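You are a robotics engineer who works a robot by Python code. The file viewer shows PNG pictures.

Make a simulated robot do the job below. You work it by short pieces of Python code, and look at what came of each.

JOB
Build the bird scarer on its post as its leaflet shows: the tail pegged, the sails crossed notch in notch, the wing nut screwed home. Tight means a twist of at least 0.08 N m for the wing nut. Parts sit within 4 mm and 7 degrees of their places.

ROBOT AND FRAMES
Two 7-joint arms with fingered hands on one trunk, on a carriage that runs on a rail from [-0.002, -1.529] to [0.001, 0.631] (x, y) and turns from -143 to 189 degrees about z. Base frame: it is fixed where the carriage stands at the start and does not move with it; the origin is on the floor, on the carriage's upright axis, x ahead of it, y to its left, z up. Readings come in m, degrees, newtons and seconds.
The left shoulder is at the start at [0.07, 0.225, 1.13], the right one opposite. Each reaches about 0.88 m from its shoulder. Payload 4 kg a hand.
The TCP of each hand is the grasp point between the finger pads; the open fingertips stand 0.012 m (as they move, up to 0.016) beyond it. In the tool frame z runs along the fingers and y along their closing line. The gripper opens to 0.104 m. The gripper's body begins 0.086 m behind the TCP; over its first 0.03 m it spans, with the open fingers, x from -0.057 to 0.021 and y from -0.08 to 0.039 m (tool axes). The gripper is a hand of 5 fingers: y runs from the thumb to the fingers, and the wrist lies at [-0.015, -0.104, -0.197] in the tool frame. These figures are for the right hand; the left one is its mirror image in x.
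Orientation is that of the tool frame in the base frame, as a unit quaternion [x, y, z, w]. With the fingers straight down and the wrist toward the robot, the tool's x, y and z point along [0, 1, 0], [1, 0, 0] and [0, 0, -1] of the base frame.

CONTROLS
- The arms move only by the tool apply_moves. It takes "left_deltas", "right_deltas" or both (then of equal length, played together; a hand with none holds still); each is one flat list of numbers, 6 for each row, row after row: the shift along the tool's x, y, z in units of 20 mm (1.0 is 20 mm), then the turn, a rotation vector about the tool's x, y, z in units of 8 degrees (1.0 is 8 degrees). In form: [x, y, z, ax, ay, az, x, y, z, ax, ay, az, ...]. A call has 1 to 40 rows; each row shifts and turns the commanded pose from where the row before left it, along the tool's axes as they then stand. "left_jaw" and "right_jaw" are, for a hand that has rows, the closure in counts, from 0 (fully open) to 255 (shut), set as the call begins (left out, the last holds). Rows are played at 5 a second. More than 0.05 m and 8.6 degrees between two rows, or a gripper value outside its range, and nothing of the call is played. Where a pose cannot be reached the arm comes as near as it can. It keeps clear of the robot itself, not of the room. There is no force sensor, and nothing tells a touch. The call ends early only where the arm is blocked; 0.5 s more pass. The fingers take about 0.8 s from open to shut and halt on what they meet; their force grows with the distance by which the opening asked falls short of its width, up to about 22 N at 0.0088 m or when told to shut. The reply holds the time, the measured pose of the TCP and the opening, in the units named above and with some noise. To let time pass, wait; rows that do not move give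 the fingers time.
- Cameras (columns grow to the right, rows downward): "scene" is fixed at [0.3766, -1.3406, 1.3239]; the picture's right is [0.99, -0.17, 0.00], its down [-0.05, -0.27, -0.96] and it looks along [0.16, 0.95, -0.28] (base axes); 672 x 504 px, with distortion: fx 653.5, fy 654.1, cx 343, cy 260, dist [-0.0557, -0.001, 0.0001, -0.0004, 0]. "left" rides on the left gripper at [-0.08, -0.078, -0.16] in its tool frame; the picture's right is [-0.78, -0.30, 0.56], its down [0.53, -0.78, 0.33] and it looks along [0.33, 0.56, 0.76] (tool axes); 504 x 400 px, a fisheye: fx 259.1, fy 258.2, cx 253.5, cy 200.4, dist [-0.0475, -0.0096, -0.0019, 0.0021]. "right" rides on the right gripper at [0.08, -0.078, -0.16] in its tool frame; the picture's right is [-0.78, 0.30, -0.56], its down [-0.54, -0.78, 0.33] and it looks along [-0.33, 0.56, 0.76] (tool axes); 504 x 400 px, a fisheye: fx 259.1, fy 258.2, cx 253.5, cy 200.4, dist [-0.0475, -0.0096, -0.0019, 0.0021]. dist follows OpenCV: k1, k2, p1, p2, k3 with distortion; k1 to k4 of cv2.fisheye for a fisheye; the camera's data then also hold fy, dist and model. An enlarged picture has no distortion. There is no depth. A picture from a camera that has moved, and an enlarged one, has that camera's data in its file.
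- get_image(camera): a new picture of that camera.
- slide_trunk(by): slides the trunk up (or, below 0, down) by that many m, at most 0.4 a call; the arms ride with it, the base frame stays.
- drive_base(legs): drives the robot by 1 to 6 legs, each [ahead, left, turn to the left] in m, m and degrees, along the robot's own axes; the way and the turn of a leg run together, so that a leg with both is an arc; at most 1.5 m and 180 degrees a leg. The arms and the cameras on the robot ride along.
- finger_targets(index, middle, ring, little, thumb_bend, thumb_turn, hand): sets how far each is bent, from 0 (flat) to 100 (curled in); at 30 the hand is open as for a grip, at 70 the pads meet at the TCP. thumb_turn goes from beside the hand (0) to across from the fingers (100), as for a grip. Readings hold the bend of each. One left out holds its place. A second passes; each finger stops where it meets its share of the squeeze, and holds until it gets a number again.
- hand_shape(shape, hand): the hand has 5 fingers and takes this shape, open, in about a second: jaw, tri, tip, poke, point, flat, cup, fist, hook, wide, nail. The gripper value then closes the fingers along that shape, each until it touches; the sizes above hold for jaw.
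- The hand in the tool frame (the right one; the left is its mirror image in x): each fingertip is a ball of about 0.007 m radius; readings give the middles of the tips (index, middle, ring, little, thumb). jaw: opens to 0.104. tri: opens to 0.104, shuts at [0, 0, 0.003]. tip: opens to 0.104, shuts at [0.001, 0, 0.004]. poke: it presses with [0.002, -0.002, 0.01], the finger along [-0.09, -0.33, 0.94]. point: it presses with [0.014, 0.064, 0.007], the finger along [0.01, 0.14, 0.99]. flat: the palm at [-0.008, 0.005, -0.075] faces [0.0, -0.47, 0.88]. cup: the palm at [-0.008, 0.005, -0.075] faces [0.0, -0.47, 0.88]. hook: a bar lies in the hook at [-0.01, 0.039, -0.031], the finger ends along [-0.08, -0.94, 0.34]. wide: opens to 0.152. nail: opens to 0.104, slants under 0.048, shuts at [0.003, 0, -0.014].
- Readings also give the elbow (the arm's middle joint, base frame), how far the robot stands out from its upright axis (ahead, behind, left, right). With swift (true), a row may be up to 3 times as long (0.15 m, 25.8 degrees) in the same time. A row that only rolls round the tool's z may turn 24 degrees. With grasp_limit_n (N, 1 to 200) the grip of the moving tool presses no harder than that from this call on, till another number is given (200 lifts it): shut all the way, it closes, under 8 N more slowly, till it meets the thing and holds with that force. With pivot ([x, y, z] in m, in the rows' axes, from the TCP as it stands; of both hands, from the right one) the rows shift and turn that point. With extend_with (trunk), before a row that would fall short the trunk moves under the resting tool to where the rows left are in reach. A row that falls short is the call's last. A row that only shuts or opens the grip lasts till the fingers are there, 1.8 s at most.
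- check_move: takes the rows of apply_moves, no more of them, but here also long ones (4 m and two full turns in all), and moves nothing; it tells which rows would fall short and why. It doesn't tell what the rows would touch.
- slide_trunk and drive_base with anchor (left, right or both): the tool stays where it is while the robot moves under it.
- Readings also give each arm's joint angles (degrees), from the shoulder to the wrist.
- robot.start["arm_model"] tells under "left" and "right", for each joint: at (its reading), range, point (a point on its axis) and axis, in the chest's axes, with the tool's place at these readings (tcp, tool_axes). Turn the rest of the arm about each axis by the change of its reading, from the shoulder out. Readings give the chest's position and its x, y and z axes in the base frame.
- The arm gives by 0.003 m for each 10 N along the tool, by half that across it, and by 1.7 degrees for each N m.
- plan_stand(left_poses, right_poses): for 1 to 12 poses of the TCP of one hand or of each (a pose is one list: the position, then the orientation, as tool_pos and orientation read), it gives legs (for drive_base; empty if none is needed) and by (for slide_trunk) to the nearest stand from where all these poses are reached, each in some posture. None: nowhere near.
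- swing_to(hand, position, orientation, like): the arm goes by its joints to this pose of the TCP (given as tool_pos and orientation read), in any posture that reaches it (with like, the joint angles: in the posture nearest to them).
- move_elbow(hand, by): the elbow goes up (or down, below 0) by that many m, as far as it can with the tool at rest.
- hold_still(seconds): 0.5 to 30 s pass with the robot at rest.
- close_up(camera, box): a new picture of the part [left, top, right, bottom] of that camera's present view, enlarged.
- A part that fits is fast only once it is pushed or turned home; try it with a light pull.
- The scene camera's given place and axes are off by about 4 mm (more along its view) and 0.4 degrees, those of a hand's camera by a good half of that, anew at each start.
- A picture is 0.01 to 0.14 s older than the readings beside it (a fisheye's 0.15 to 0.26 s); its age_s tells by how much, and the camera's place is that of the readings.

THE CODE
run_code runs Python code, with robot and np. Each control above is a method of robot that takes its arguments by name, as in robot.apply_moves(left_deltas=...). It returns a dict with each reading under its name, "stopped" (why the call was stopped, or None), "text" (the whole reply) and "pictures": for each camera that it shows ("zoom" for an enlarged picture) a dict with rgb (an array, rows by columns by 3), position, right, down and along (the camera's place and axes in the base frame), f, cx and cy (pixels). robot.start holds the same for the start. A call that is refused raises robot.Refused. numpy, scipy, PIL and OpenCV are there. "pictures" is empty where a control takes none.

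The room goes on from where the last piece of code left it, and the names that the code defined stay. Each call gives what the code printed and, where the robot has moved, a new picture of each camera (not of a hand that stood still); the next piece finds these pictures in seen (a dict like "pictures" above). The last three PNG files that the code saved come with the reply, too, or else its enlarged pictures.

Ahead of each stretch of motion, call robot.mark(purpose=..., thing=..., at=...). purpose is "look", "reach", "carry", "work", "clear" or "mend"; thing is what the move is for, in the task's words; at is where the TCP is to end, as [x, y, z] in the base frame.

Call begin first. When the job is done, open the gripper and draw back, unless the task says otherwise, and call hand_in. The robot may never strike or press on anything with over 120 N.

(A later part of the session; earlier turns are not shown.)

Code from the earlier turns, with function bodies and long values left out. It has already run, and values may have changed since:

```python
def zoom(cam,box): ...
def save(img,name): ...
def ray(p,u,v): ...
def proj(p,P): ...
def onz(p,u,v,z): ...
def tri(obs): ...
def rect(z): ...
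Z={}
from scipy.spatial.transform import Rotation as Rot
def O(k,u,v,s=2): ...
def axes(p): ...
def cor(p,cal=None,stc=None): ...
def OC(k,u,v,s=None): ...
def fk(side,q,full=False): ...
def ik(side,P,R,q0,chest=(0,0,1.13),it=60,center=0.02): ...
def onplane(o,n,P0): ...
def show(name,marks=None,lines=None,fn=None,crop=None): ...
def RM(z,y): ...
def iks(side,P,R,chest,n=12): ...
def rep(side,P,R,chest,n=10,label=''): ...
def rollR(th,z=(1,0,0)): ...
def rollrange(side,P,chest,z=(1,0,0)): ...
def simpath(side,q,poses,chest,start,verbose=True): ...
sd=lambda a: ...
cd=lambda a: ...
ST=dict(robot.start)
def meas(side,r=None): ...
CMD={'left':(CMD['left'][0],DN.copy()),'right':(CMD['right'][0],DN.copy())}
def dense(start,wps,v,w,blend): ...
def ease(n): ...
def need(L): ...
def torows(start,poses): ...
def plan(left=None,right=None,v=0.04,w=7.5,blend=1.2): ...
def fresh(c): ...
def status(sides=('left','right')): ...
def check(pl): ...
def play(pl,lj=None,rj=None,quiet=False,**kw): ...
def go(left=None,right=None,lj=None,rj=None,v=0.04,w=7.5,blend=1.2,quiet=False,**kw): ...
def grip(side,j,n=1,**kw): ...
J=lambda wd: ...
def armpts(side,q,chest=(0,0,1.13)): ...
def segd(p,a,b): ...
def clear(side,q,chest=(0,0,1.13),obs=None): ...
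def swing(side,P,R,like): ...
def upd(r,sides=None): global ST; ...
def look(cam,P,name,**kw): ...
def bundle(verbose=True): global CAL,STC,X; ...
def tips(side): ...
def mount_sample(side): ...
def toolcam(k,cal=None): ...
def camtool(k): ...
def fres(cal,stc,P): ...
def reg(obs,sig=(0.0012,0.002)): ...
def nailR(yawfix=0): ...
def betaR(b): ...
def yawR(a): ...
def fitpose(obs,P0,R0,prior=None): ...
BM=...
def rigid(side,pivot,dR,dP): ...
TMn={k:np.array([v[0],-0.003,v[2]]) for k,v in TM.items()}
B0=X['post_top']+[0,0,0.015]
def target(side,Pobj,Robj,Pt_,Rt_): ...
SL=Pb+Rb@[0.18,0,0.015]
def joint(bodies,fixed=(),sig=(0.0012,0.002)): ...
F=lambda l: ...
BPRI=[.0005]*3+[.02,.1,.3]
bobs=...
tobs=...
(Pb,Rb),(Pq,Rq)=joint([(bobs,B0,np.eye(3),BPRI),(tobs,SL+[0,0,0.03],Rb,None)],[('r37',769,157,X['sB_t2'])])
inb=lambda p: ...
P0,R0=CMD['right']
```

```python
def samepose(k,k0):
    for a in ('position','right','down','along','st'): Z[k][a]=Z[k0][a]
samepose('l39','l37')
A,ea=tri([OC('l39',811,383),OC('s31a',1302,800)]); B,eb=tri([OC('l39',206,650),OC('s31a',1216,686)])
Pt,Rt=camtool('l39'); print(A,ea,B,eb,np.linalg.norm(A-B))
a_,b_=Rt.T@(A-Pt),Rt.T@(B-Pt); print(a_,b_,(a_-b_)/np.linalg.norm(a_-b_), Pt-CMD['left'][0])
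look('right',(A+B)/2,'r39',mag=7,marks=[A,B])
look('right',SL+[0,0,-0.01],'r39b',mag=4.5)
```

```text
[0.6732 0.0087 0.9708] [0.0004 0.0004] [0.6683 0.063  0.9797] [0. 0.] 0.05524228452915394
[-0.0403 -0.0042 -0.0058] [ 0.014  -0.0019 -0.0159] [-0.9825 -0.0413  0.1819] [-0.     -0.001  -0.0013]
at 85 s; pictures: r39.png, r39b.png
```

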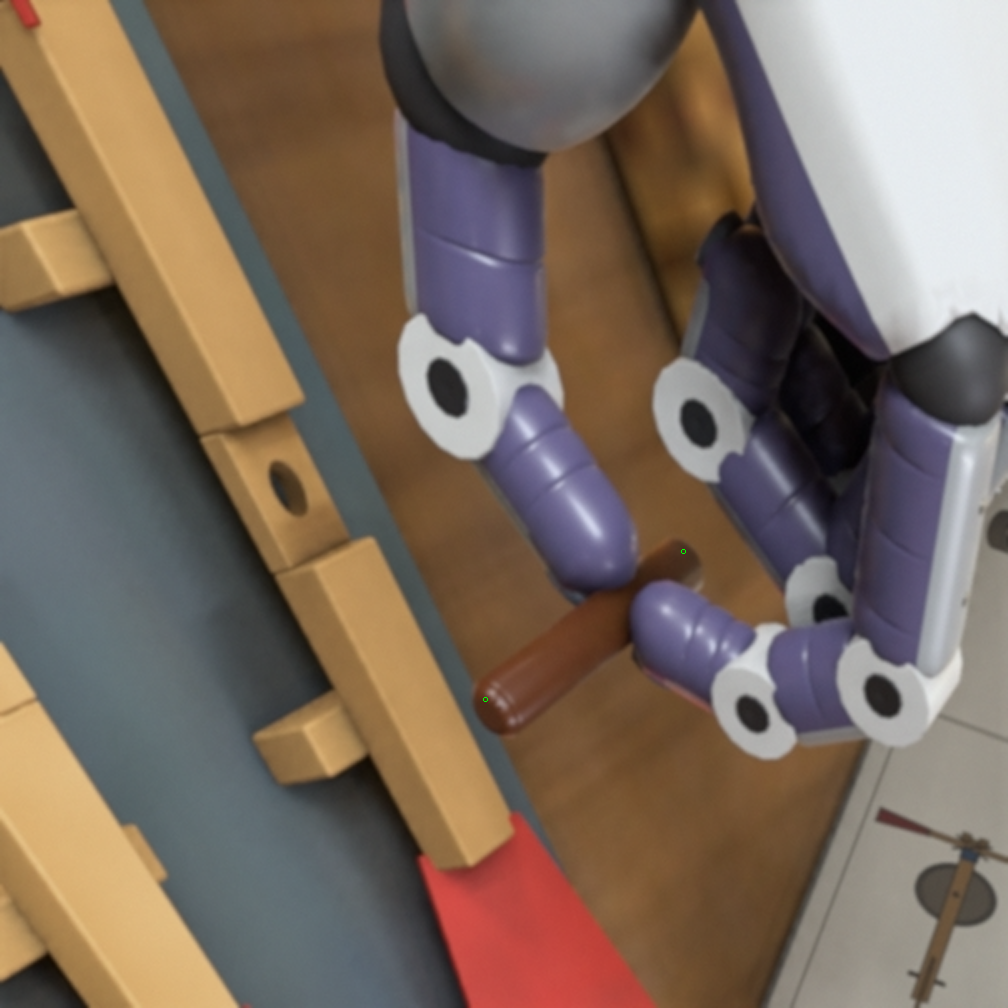

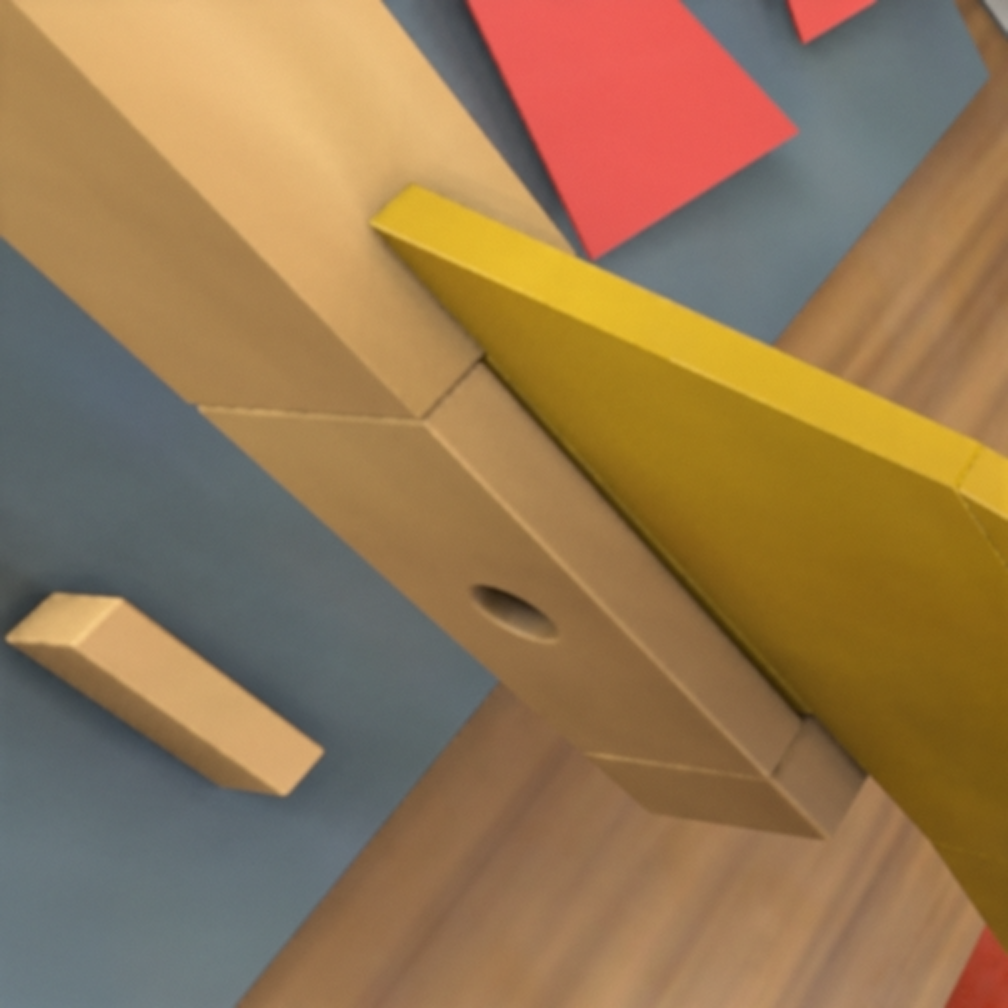

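```python
PA,PB_=a_.copy(),b_.copy(); dpeg=(PA-PB_)/np.linalg.norm(PA-PB_)
def frame(d,y):
    d=np.array(d,float)/np.linalg.norm(d); y=np.array(y,float); y=y-d*(y@d); y/=np.linalg.norm(y); return np.array([d,y,np.cross(d,y)]).T
Pb=Pb+[0,0,-0.0002]; HOLE=Pb+Rb@BM['sidef']; AX=-Rb[:,1]
RI=frame(AX,[cd(35),0,sd(35)])@frame(dpeg,[0,1,0]).T
def pegpose(gap): return (HOLE-AX*gap-RI@PA,RI)
print(pegpose(0.025),RI)
robot.mark(purpose='carry',thing='peg',at=list(pegpose(-0.026)[0]))
nosep=Pb+Rb@[0.135,0,0.015]
pl=plan(left=[(pegpose(0.07)[0]+[-0.005,0,-0.01],RI),pegpose(0.025)],right=[rigid('right',nosep,Rot.from_rotvec([0,0.55,0],degrees=True).as_matrix(),[0,0,0.0002])],v=0.025)
check(pl); play(pl)
look('left',HOLE-AX*0.02,'l40',mag=3.5)
look('right',HOLE-AX*0.035,'r40',mag=3.5)
look('scene',HOLE+[-0.02,0,0.0],'s40',mag=6)
```

```text
(array([ 0.7323, -0.09  ,  1.0199]), array([[ 0.0499,  0.8174,  0.574 ],
       [ 0.9854,  0.0533, -0.1616],
       [-0.1626,  0.5737, -0.8028]])) [[ 0.0499  0.8174  0.574 ]
 [ 0.9854  0.0533 -0.1616]
 [-0.1626  0.5737 -0.8028]]
every row is in reach
left fingertips at the last pose, as now bent (base frame): [[0.728, -0.091, 1.035], [0.696, -0.072, 1.063], [0.691, -0.055, 1.065], [0.687, -0.044, 1.066], [0.713, -0.091, 1.027]]
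right fingertips at the last pose, as now bent (base frame): [[0.787, -0.157, 1.108], [0.8, -0.157, 1.12], [0.768, -0.173, 1.182], [0.773, -0.174, 1.193], [0.793, -0.173, 1.115]]
left P [ 0.731  -0.089   1.0214] dP mm [-1.3  1.   1.5] dR [ 0.1  0.3 -0. ] w 0.0013 q [ 87.   7. -88.  78.  16. -67.  91.] elb [0.41, 0.2483, 1.1159]
right P [ 0.7911 -0.1655  1.1172] dP mm [ 0.5 -0.8  0.7] dR [-0.2 -0.2  0.2] w 0.0021 q [ 90.  24. -56.  45.  96. -68. -88.] elb [0.3891, -0.3471, 1.1471]
t 87.2 chest [0.0001, -0.0007, 1.1322] stopped None
at 87 s; pictures: scene, left, l40.png, r40.png, s40.png
```

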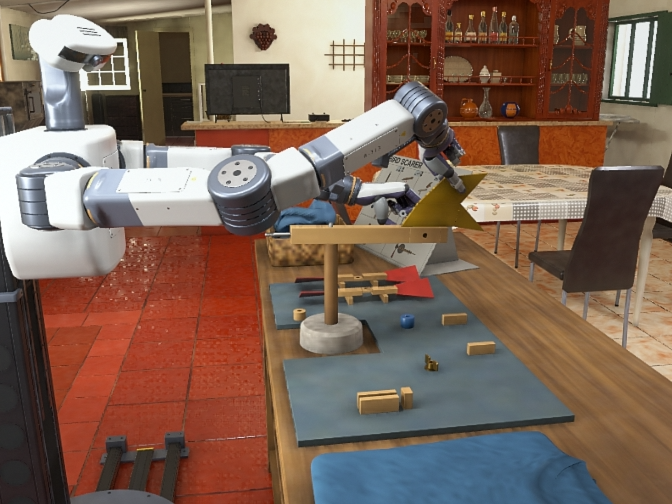

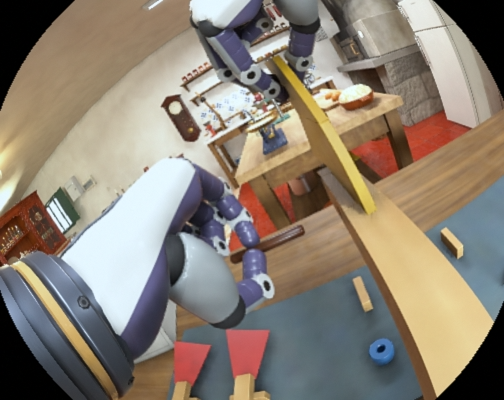

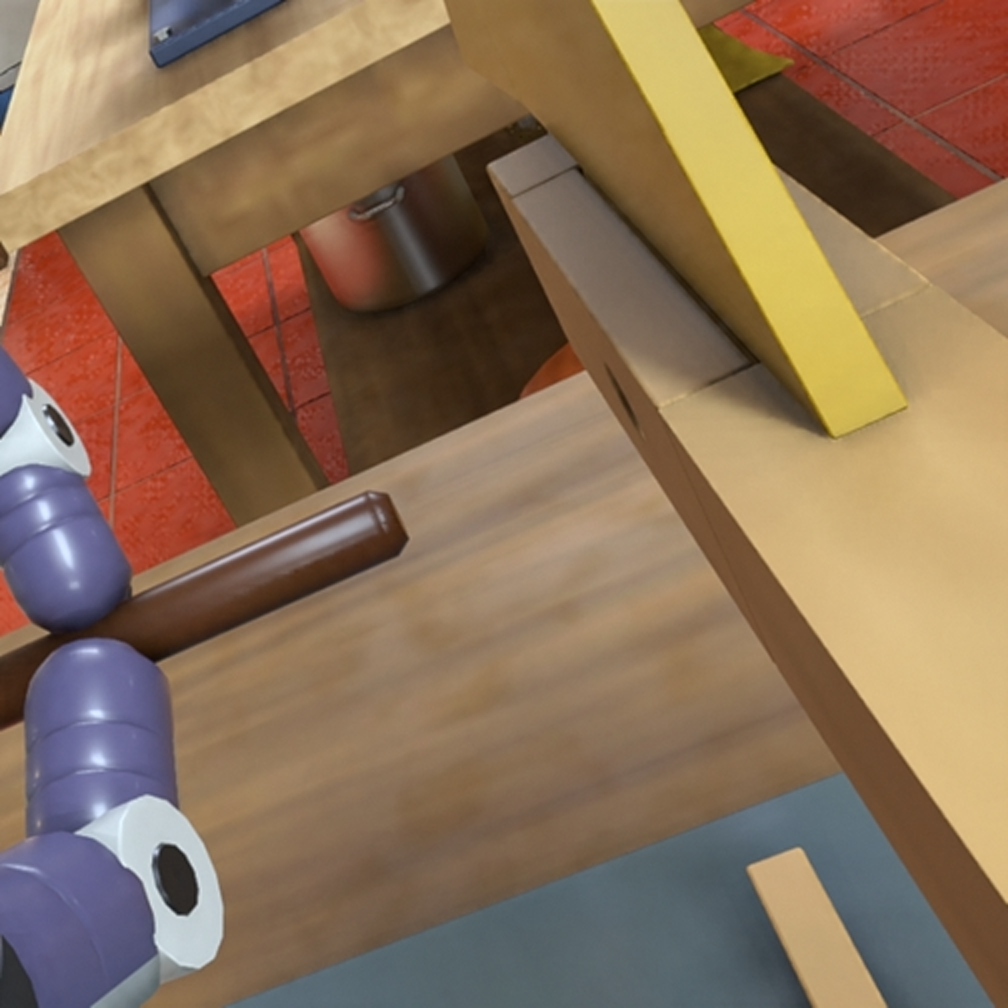

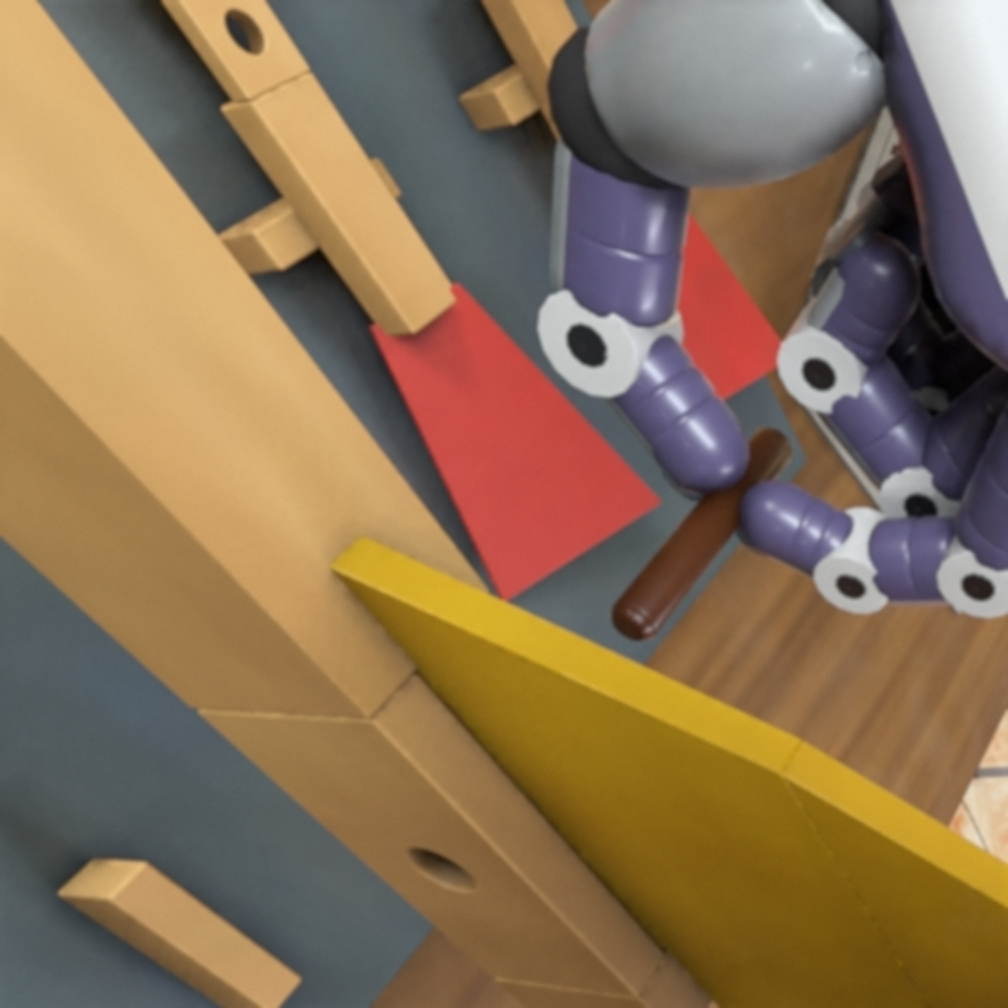

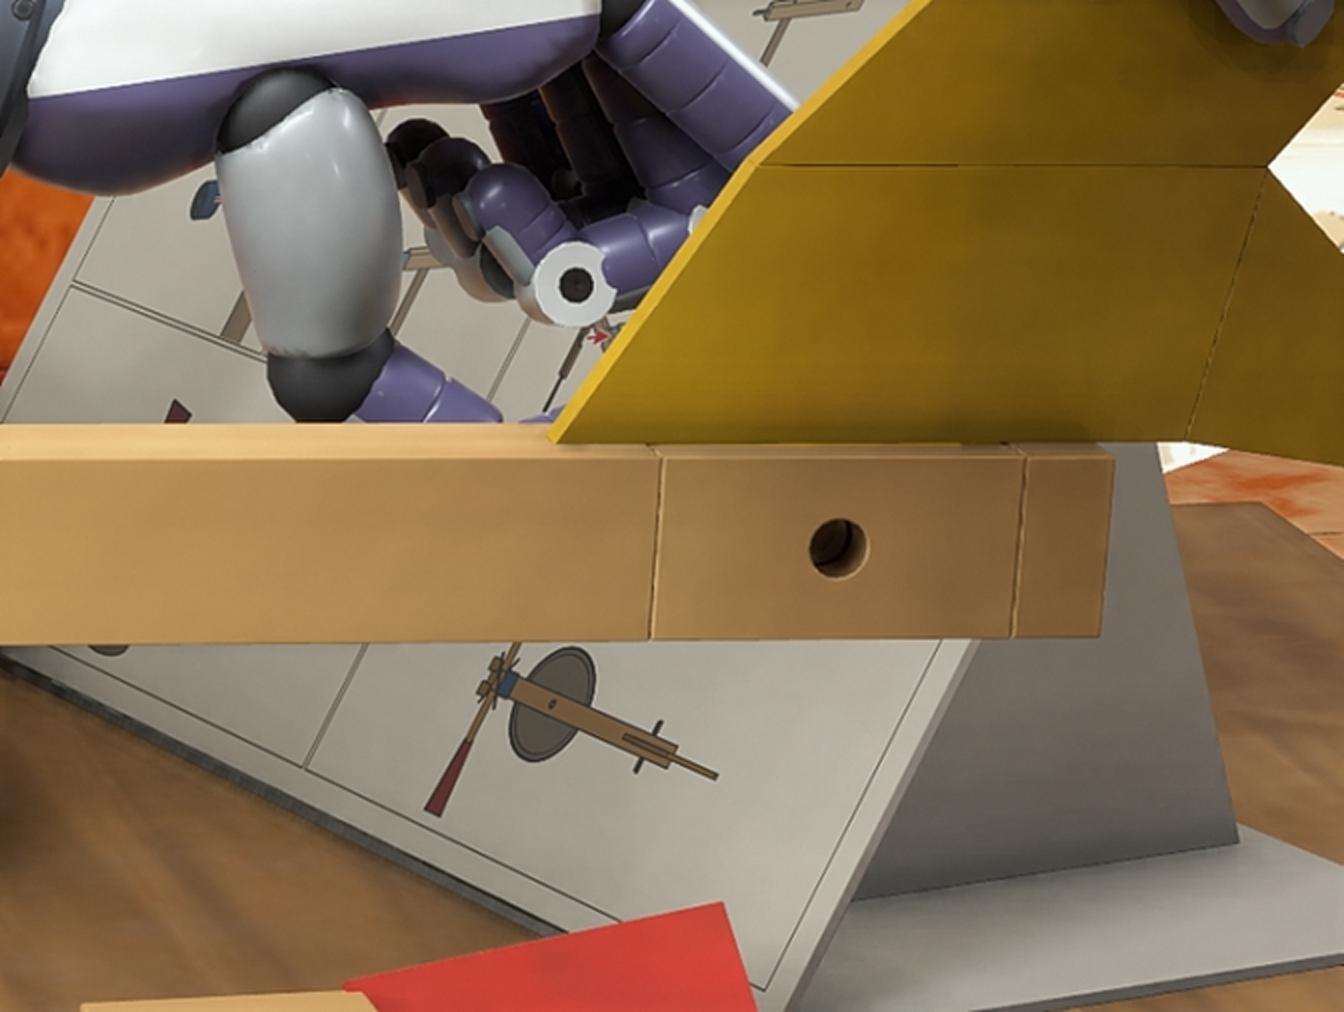

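```python
look('left',CMD['left'][0]+CMD['left'][1]@[-0.015,0,-0.01],'l40b',mag=4.5,sv=False)
d=np.abs(Z['l40b']['rgb'].astype(int)-Z['l39']['rgb']); print(Z['l40b']['cx'],Z['l39']['cx'],Z['l40b']['cy'],Z['l39']['cy'])
show('l40b',crop=(100,300,900,750))
bobs=[('s40',1114,457,BM['ent']),('s40',1100,635,BM['enb']),('s40',839,548,BM['side']),('s40',662,458,BM['s0t']),('s40',652,639,BM['s0b']),('s40',1025,458,BM['s1t']),('s40',1012,637,BM['s1b']),
 ('r40',373,719,BM['s0t']),('r40',199,711,BM['s0b']),('r40',443,869,BM['side']),('r40',497,979,BM['s1b']),('r40',640,998,BM['s1t']),
 ('l40',624,399,BM['sidef']),('l40',658,408,F(BM['s0t'])),('l40',932,286,BM['s0t']),('l40',511,196,F(BM['s1t'])),('l40',488,165,BM['eft'])]
pobs=[('l40',392,518,(0,0,0)),('r40',634,620,(0,0,0)),('r40',772,448,(-0.0553,0,0))]
Rp0=frame(AX,[0,0,1])
```

```text
179.7 193.6 78.9 70.2
at 87 s; pictures: l40b.png
```

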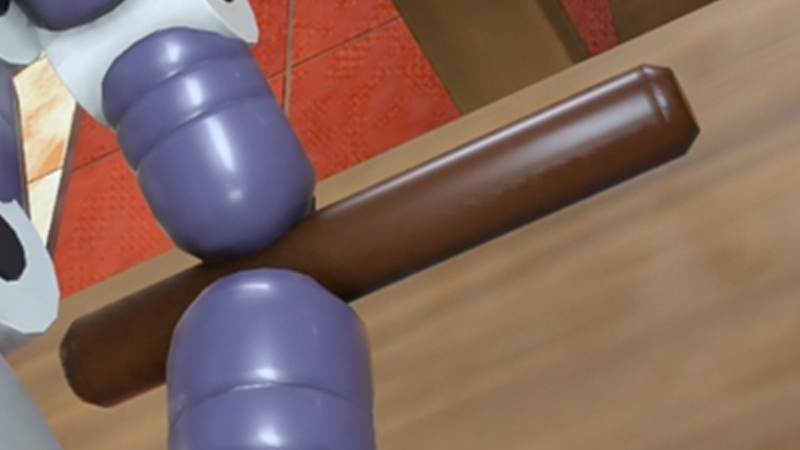

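```python
pobs+=[('l40b',782,400,(0,0,0)),('l40b',176,668,(-0.0553,0,0))]
Pt,Rt=camtool('l40')
(Pb,Rb),(Pp,Rp)=joint([(bobs,B0,np.eye(3),BPRI),(pobs,Pt+Rt@PA,Rp0,[.01,.01,.01,.03,.03,.03])],[('r40',245,32,X['sailB']),('r40',661,505,X['sB_t2']),('r40',505,599,X['sB_t1'])])
HOLE=Pb+Rb@BM['sidef']; AX=-Rb[:,1]
print('tip rel hole',Rb.T@(Pp-HOLE),'dir',Rb.T@Rp[:,0])
Pt,Rt=camtool('l40'); print('by model',Rb.T@(Pt+Rt@PA-HOLE),Rb.T@Rt@dpeg,'true-cmd',Pt-CMD['left'][0])
```

```text
res 0 s40 (1114, 457) [ 2.8 -2.6]
   res 0 s40 (652, 639) [-2.5  2.6]
   res 1 r40 (634, 620) [-8.7  1.2]
   res 1 r40 (772, 448) [ 3.6 -2.7]
   res 1 l40b (782, 400) [-4.3  0.4]
pose [ 0.5446 -0.1691  1.0346] [0.65 2.01 0.91]
pose [ 0.7204 -0.1271  1.0294] [ 68.93 -69.62 -69.25]
   left36 [-0.1 -0.2 -0.4] [-0.05 -0.04 -0.07]
   right37 [-0.9  0.4 -1.8] [-0.07  0.04  0.05]
tip rel hole [-0.0035  0.0272  0.0005] dir [-0.0208 -0.9997  0.0162]
by model [-0.0027  0.027   0.0003] [ 0.007 -1.     0.003] true-cmd [-0.0024  0.0017  0.0003]
at 87 s; pictures: none, as the robot has not moved
```

```python
P0,R0=CMD['left']
go(left=[(P0+Rb@[0.003,-0.012,-0.0004],R0),(P0+Rb@[0.003,-0.022,-0.0004],R0)],v=0.008,blend=0.5)
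look('left',HOLE-AX*0.012,'l41',mag=4.5)
look('right',HOLE-AX*0.025,'r41',mag=3.5)
```

```text
left P [ 0.7341 -0.1123  1.0194] dP mm [-1.5 -0.4  0.2] dR [-0.   0.1 -0.2] w 0.0013 q [ 87.   3. -88.  74.  16. -66.  91.] elb [0.411, 0.2221, 1.1119]
t 88.4 chest [0.0, -0.0007, 1.1321] stopped None
at 88 s; pictures: scene, left, l41.png, r41.png
```

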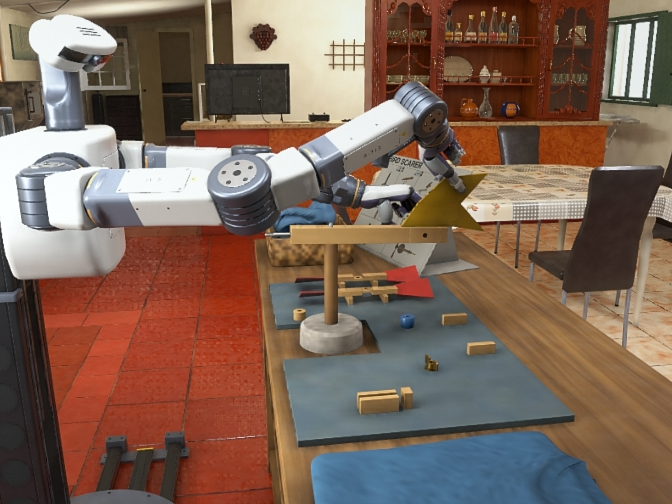

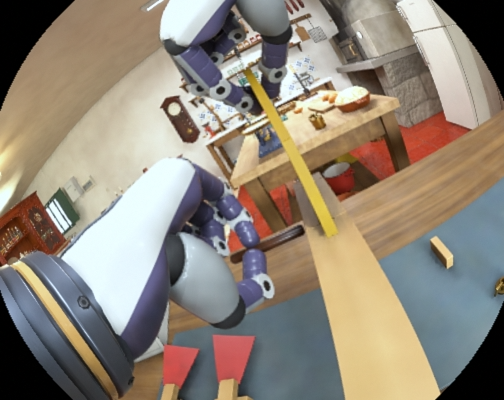

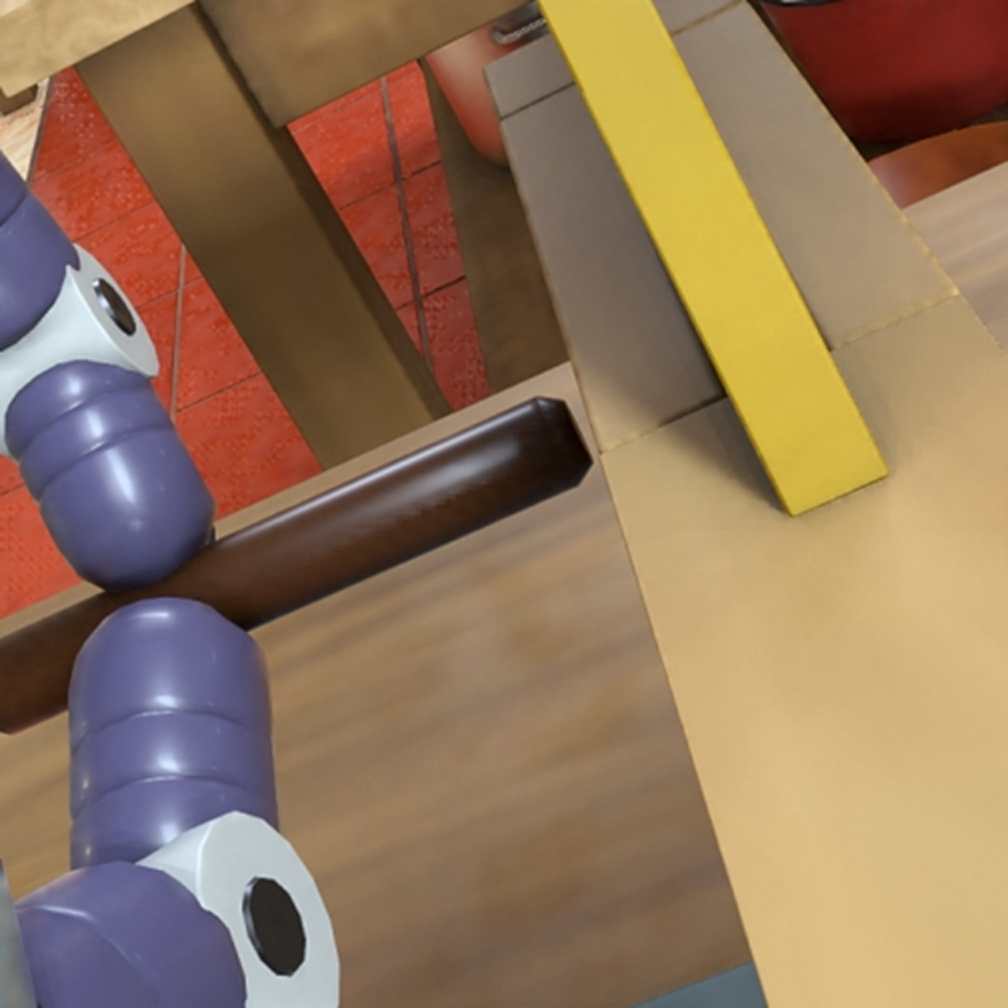

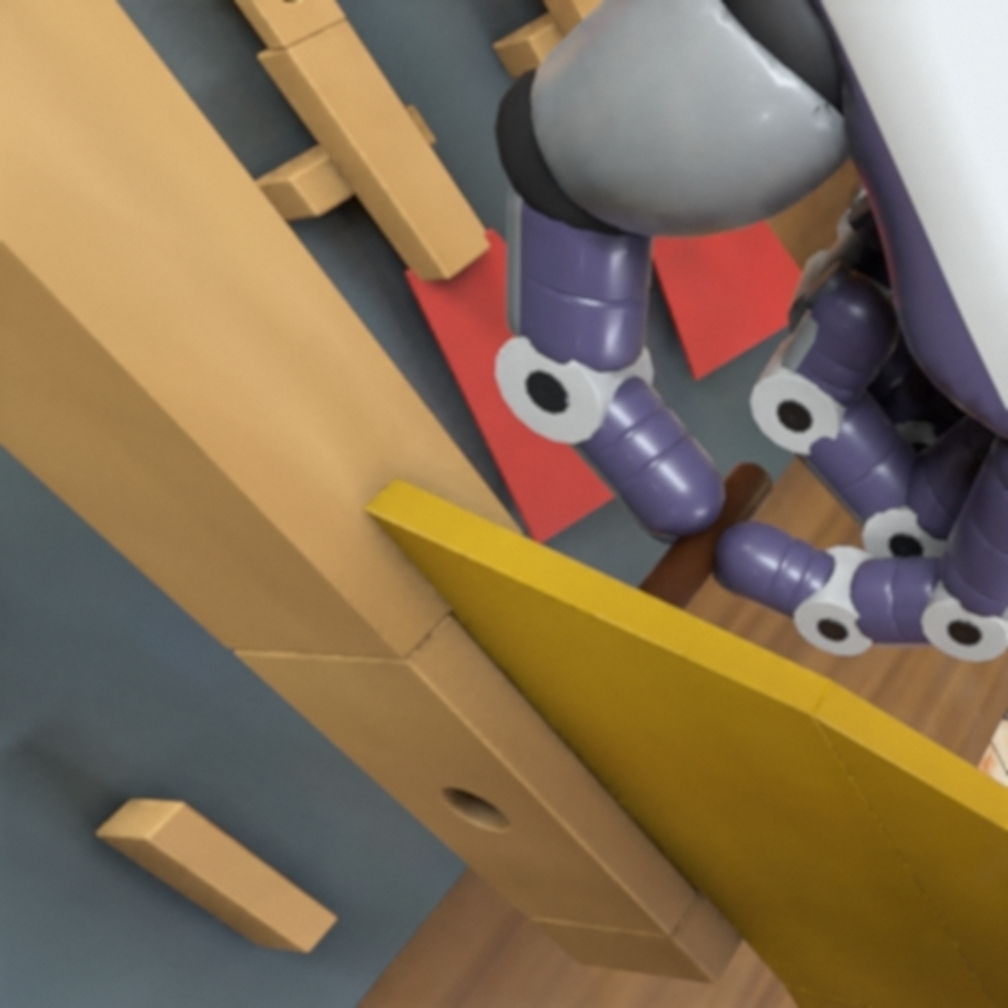

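```python
bobs=[o for o in bobs if o[0]=='s40']+[('r41',408,660,BM['s0t']),('r41',235,652,BM['s0b']),('r41',477,809,BM['side']),('r41',531,918,BM['s1b']),('r41',671,937,BM['s1t']),('r41',713,983,BM['ent']),
 ('l41',601,454,F(BM['s0t'])),('l41',960,294,BM['s0t']),('l41',499,121,F(BM['s1t'])),('l41',484,68,BM['eft'])]
Pt,Rt=camtool('l41')
pobs=[('l41',574,431,(0,0,0)),('r41',750,482,(-0.0553,0,0)),('l41',(proj(toolcam('l41'),PB_)[0][0]+.5)*2-.5,(proj(toolcam('l41'),PB_)[0][1]+.5)*2-.5,(-0.0553,0,0))]
(Pb,Rb),(Pp,Rp)=joint([(bobs,B0,np.eye(3),BPRI),(pobs,Pt+Rt@PA,frame(Rt@dpeg,[0,0,1]),[.01,.01,.01,.01,.01,.01])],[('r41',539,542,X['sB_t1'])])
HOLE=Pb+Rb@BM['sidef']; AX=-Rb[:,1]
print('tip rel hole',Rb.T@(Pp-HOLE),'dir',Rb.T@Rp[:,0])
Pt,Rt=camtool('l41'); print('by model',Rb.T@(Pt+Rt@PA-HOLE),Rb.T@Rt@dpeg,'true-cmd',Pt-CMD['left'][0])
```

```text
res 0 s40 (1114, 457) [ 2.8 -2.2]
   res 0 s40 (652, 639) [-2.7  2.7]
   res 0 r41 (531, 918) [-5.3 -2.1]
   res 0 r41 (713, 983) [3.5 1.1]
   res 1 r41 (750, 482) [ 4.4 -1.9]
   res fixed r41 (539, 542) [-0.6  4.4]
pose [ 0.5444 -0.1695  1.0349] [0.2  2.08 0.85]
pose [ 0.7264 -0.1505  1.0273] [ 70.32 -68.08 -68.86]
   left38 [-0.2  0.  -0.4] [-0.02 -0.06 -0.13]
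   right39 [ 0.1  0.8 -3.5] [-0.02 -0.    0.01]
tip rel hole [ 0.0023  0.0043 -0.001 ] dir [ 0.0067 -1.     -0.0072]
by model [ 0.0017  0.0042 -0.0004] [ 0.0079 -1.     -0.0044] true-cmd [-0.0011  0.0003 -0.0001]
at 88 s; pictures: none, as the robot has not moved
```

```python
Pt0,Rt0=camtool('l39'); D_,e=tri([OC('l39',123,526),OC('s31a',1140,601)]); DM=Rt0.T@(D_-Pt0); print(DM,e)
Pt,Rt=camtool('l41'); Pt4,Rt4=camtool('l40')
look('scene',HOLE+[-0.02,0,0.0],'s41',mag=6,marks=[Pt+Rt@DM,Pt4+Rt4@DM])
print((proj(cor(Z['s41']),Pt+Rt@DM)+.5)*2-.5,(proj(cor(Z['s40']),Pt4+Rt4@DM)+.5)*2-.5)
show('s41',marks=[Pt+Rt@DM],crop=(300,100,1000,650))
```

```text
[ 0.001  -0.0027 -0.042 ] [0.0004 0.0004]
[[623.77   312.4543]] [[563.2302 277.7004]]
at 88 s; pictures: s41.png
```

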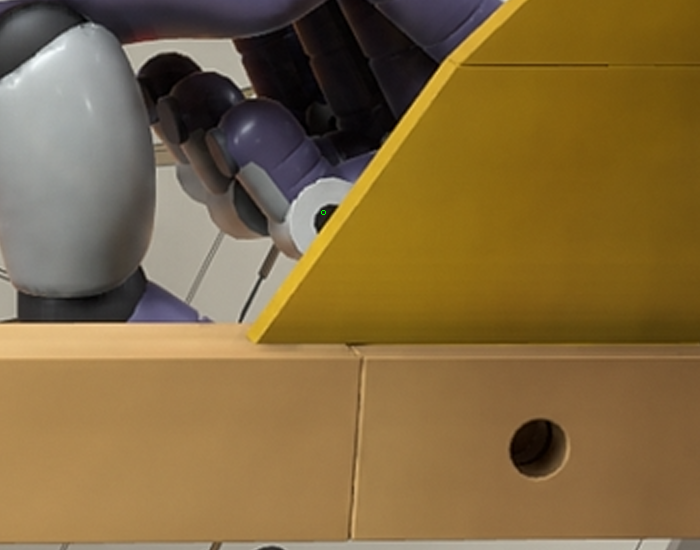

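```python
P0,R0=CMD['left']; P0=P0+Rb@[-0.0026,0,0.0013]
robot.mark(purpose='work',thing='peg',at=list(P0+AX*0.031))
go(left=[(P0+AX*0.001,R0),(P0+AX*0.011,R0)],v=0.003,blend=0.3)
look('left',HOLE-AX*0.012,'l42',mag=4.5)
look('scene',HOLE+[-0.02,0,0.0],'s42',mag=6,sv=False); show('s42',crop=(300,100,1200,700))
```

```text
left P [ 0.7318 -0.1216  1.0219] dP mm [-1.4  1.4  1.4] dR [0.1 0.2 0.1] w 0.0013 q [ 87.   2. -88.  73.  16. -66.  91.] elb [0.4104, 0.2144, 1.119]
t 89.7 chest [0.0, -0.0006, 1.1321] stopped None
at 90 s; pictures: scene, left, l42.png, s42.png
```

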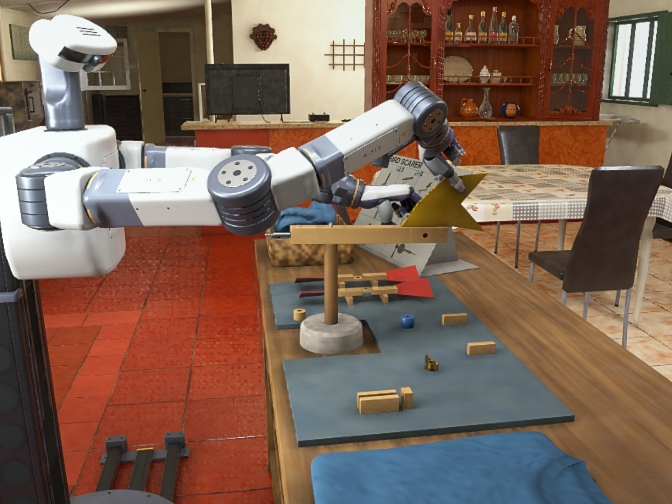

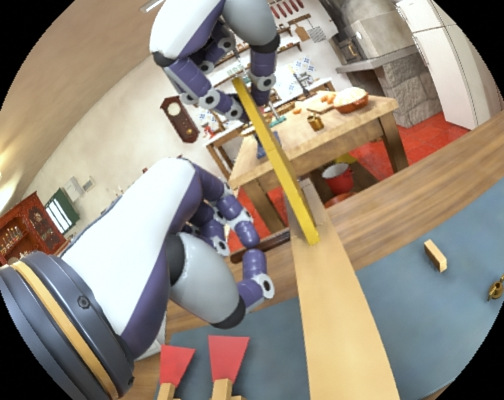

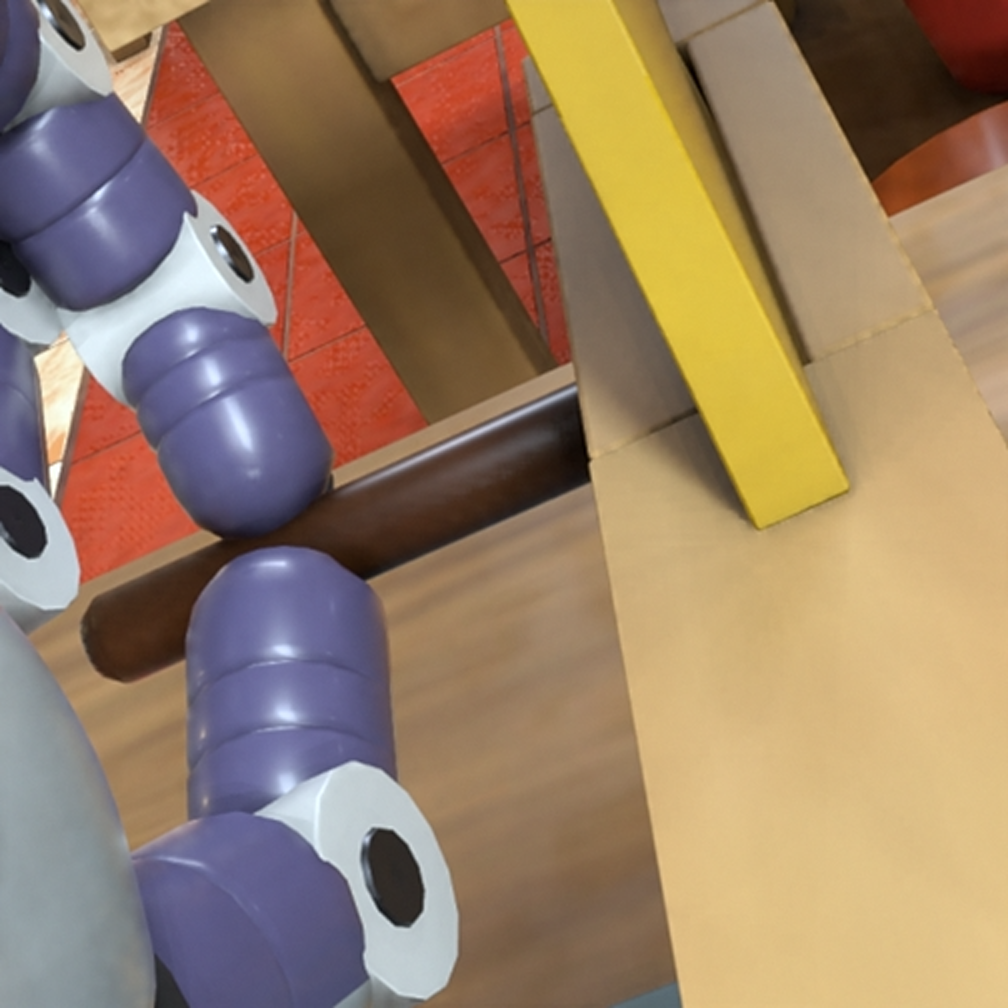

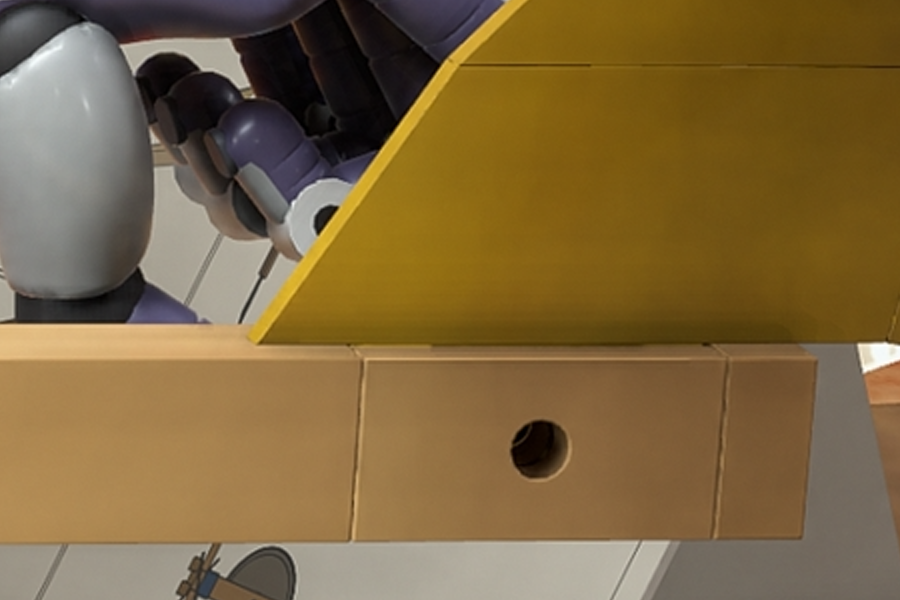

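```python
go(left=[(CMD['left'][0]+AX*0.0195,R0)],v=0.004)
look('left',HOLE-AX*0.012,'l43',mag=4)
look('scene',HOLE+[-0.02,0,0.0],'s43',mag=6,sv=False); show('s43',crop=(300,100,1200,700))
look('right',HOLE+AX*0.01,'r43',mag=3.5)
```

```text
left P [ 0.7313 -0.1438  1.0224] dP mm [-2.2 -1.3  2. ] dR [-0.   0.3 -0.2] w 0.0013 q [ 87.  -2. -88.  69.  16. -66.  91.] elb [0.4114, 0.1916, 1.1156]
t 91.5 chest [0.0, -0.0006, 1.1321] stopped None
at 92 s; pictures: scene, left, l43.png, s43.png, r43.png
```

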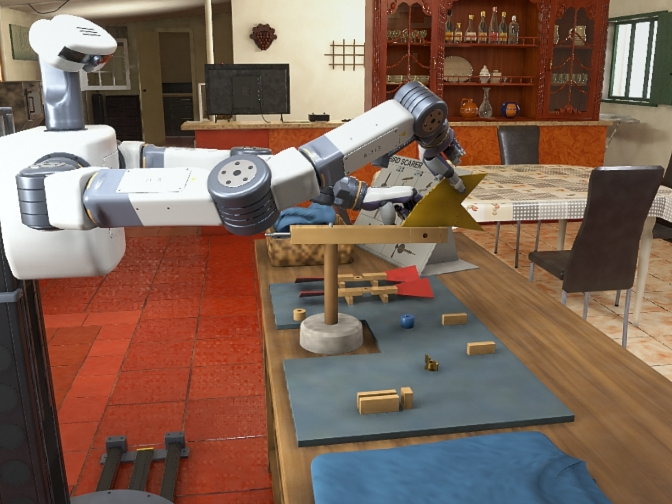

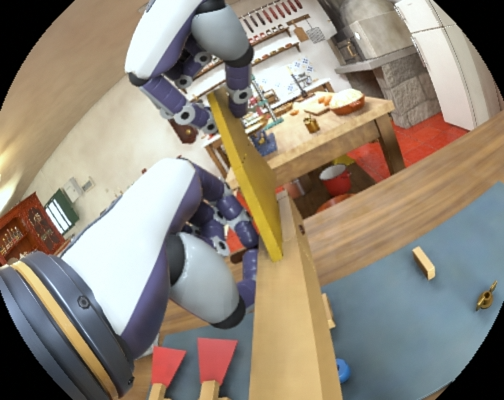

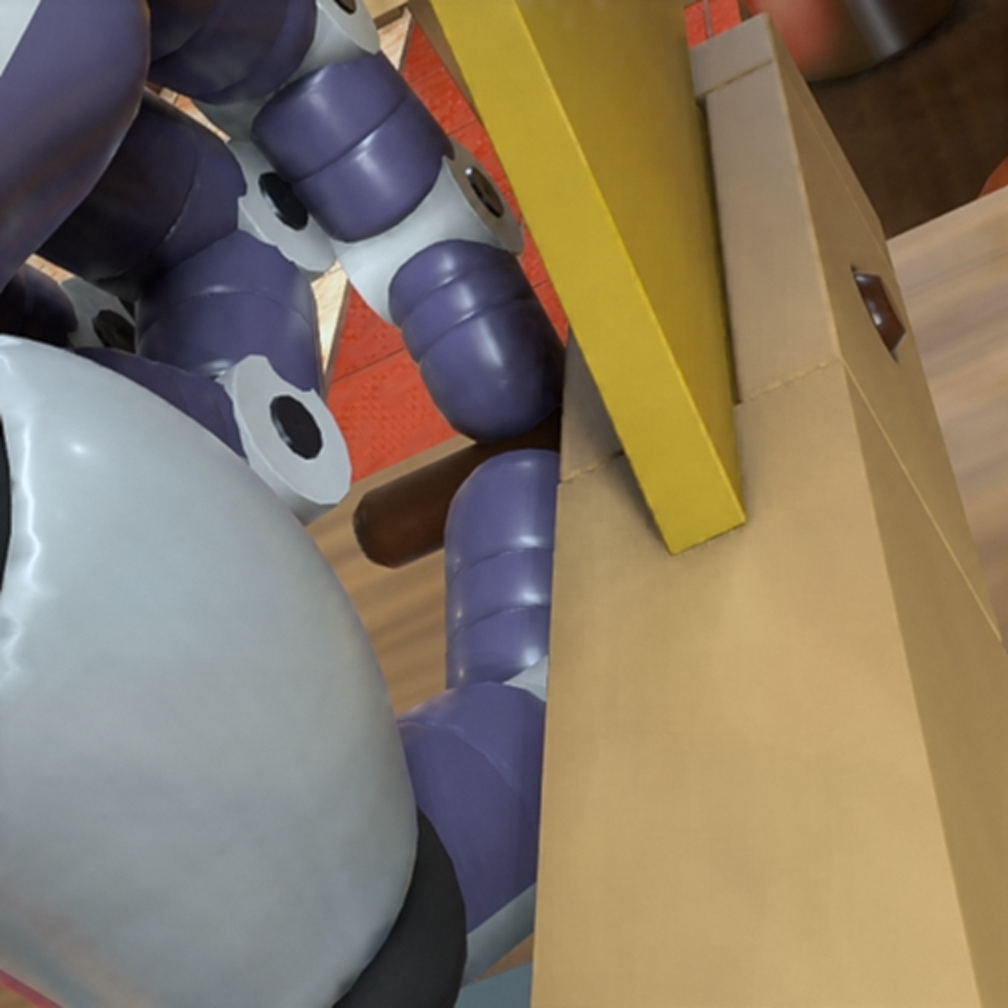

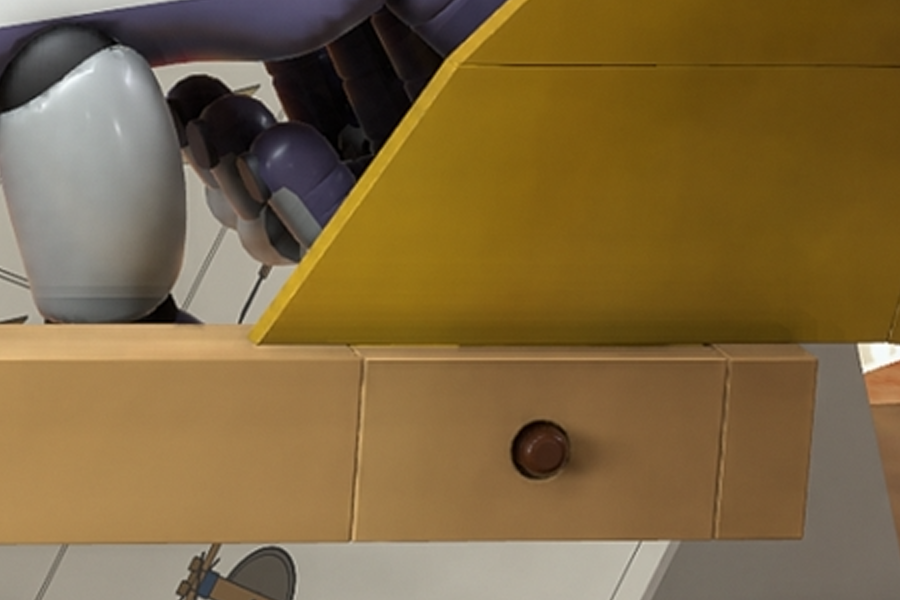

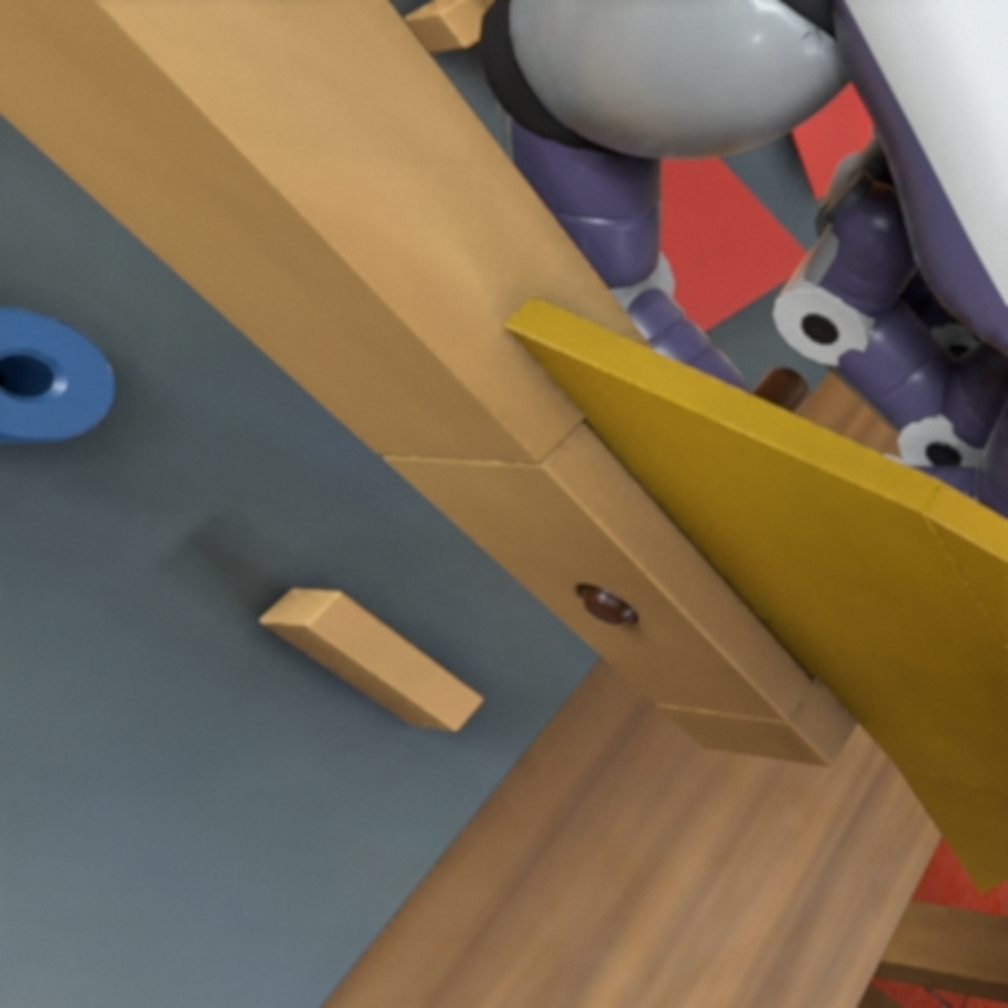

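```python
import inspect
print(CMD['left'],CMD['right'])
print(ST['text'])
from PIL import Image
for c in ('scene','left','right'):
    r=robot.get_image(camera=c)
    Image.fromarray(r['pictures'][c]['rgb']).save(f'/tmp/now_{c}.png')
```

```text
<lambda> (wd)
(array([ 0.7335, -0.1425,  1.0204]), array([[ 0.0499,  0.8174,  0.574 ],
       [ 0.9854,  0.0533, -0.1616],
       [-0.1626,  0.5737, -0.8028]])) (array([ 0.7906, -0.1647,  1.1165]), array([[-0.7568, -0.0288,  0.653 ],
       [ 0.019 ,  0.9976,  0.0661],
       [-0.6534,  0.0625, -0.7545]]))
t: 91.5
left_tool_pos: [0.7313, -0.1438, 1.0224]
left_orientation: [0.672, 0.671, 0.151, 0.273]
left_gripper_width: 0.0013
left_shape: nail
left_bend: [75.0, 100.0, 100.0, 100.0, 50.0, 100.0]
left_fingertips: [[-0.0041, 0.0063, -0.0125], [0.0085, -0.0031, -0.0568], [0.025, -0.0052, -0.064], [0.0364, -0.0059, -0.0698], [-0.0033, -0.0115, -0.0146]]
left_joint angles: [86.7, -2.0, -87.7, 68.6, 15.6, -66.2, 90.7]
left_elbow: [0.4114, 0.1916, 1.1156]
right_tool_pos: [0.791, -0.1654, 1.1174]
right_orientation: [-0.005, 0.936, 0.033, 0.35]
right_gripper_width: 0.0021
right_shape: tri
right_bend: [70.0, 70.0, 100.0, 100.0, 69.0, 100.0]
right_fingertips: [[0.0085, 0.0066, 0.0046], [-0.0092, 0.0073, 0.004], [-0.0258, -0.0043, -0.065], [-0.0373, -0.0056, -0.07], [-0.0007, -0.0088, 0.0014]]
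right_joint angles: [90.4, 23.8, -55.5, 45.3, 96.1, -68.0, -88.2]
right_elbow: [0.3891, -0.3471, 1.1471]
left joints allow a turn about the tool's z of: [60.0, -50.0]
trunk travel left (down, up): [-0.625, 0.315]
robot x, y, heading: [0.0006, -0.0001, 0.0]
stands out: [0.812, 0.228, 0.851, 1.749]
chest position: [0.0, -0.0006, 1.1321]
chest axes: [[1.0, 0.0, -0.0001], [0.0, 1.0, 0.0], [0.0001, 0.0, 1.0]]
at 92 s; pictures: now_scene.png, now_left.png, now_right.png
```

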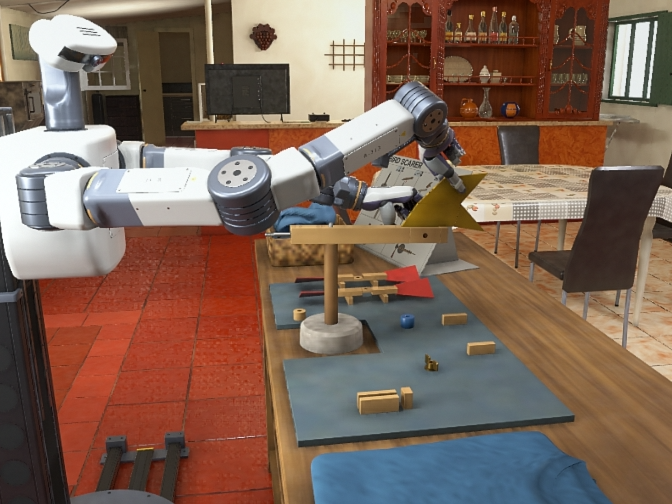

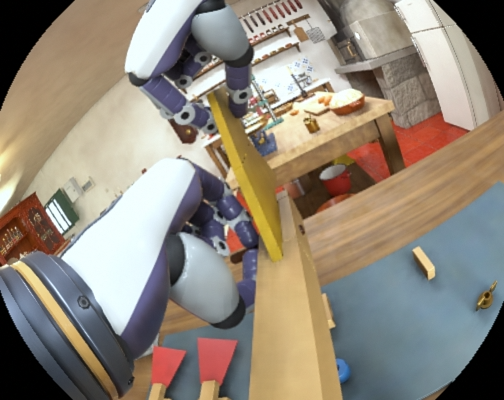

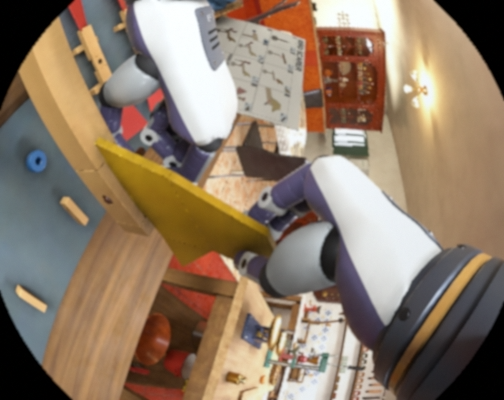

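```python
print(HOLE,AX,PA,PB_)
P,R=CMD['left']
print('tip',P+R@PA,'rear',P+R@PB_)
look('left',HOLE-0.012*AX,'pl1',mag=4)
look('right',HOLE+0.024*AX,'pr1',mag=5)
look('scene',HOLE+0.012*AX,'ps1',mag=6)
print(tips('left'))
```

```text
[ 0.7241 -0.1549  1.0284] [ 0.0147 -0.9999 -0.0037] [-0.0403 -0.0042 -0.0058] [ 0.014  -0.0019 -0.0159]
tip [ 0.7247 -0.1815  1.0293] rear [ 0.7235 -0.1262  1.0298]
[array([ 0.7291, -0.1455,  1.0367]), array([ 0.6968, -0.1262,  1.065 ]), array([ 0.6919, -0.1089,  1.0669]), array([ 0.6886, -0.0968,  1.0693]), array([ 0.7134, -0.1452,  1.0281])]
at 92 s; pictures: pl1.png, pr1.png, ps1.png
```

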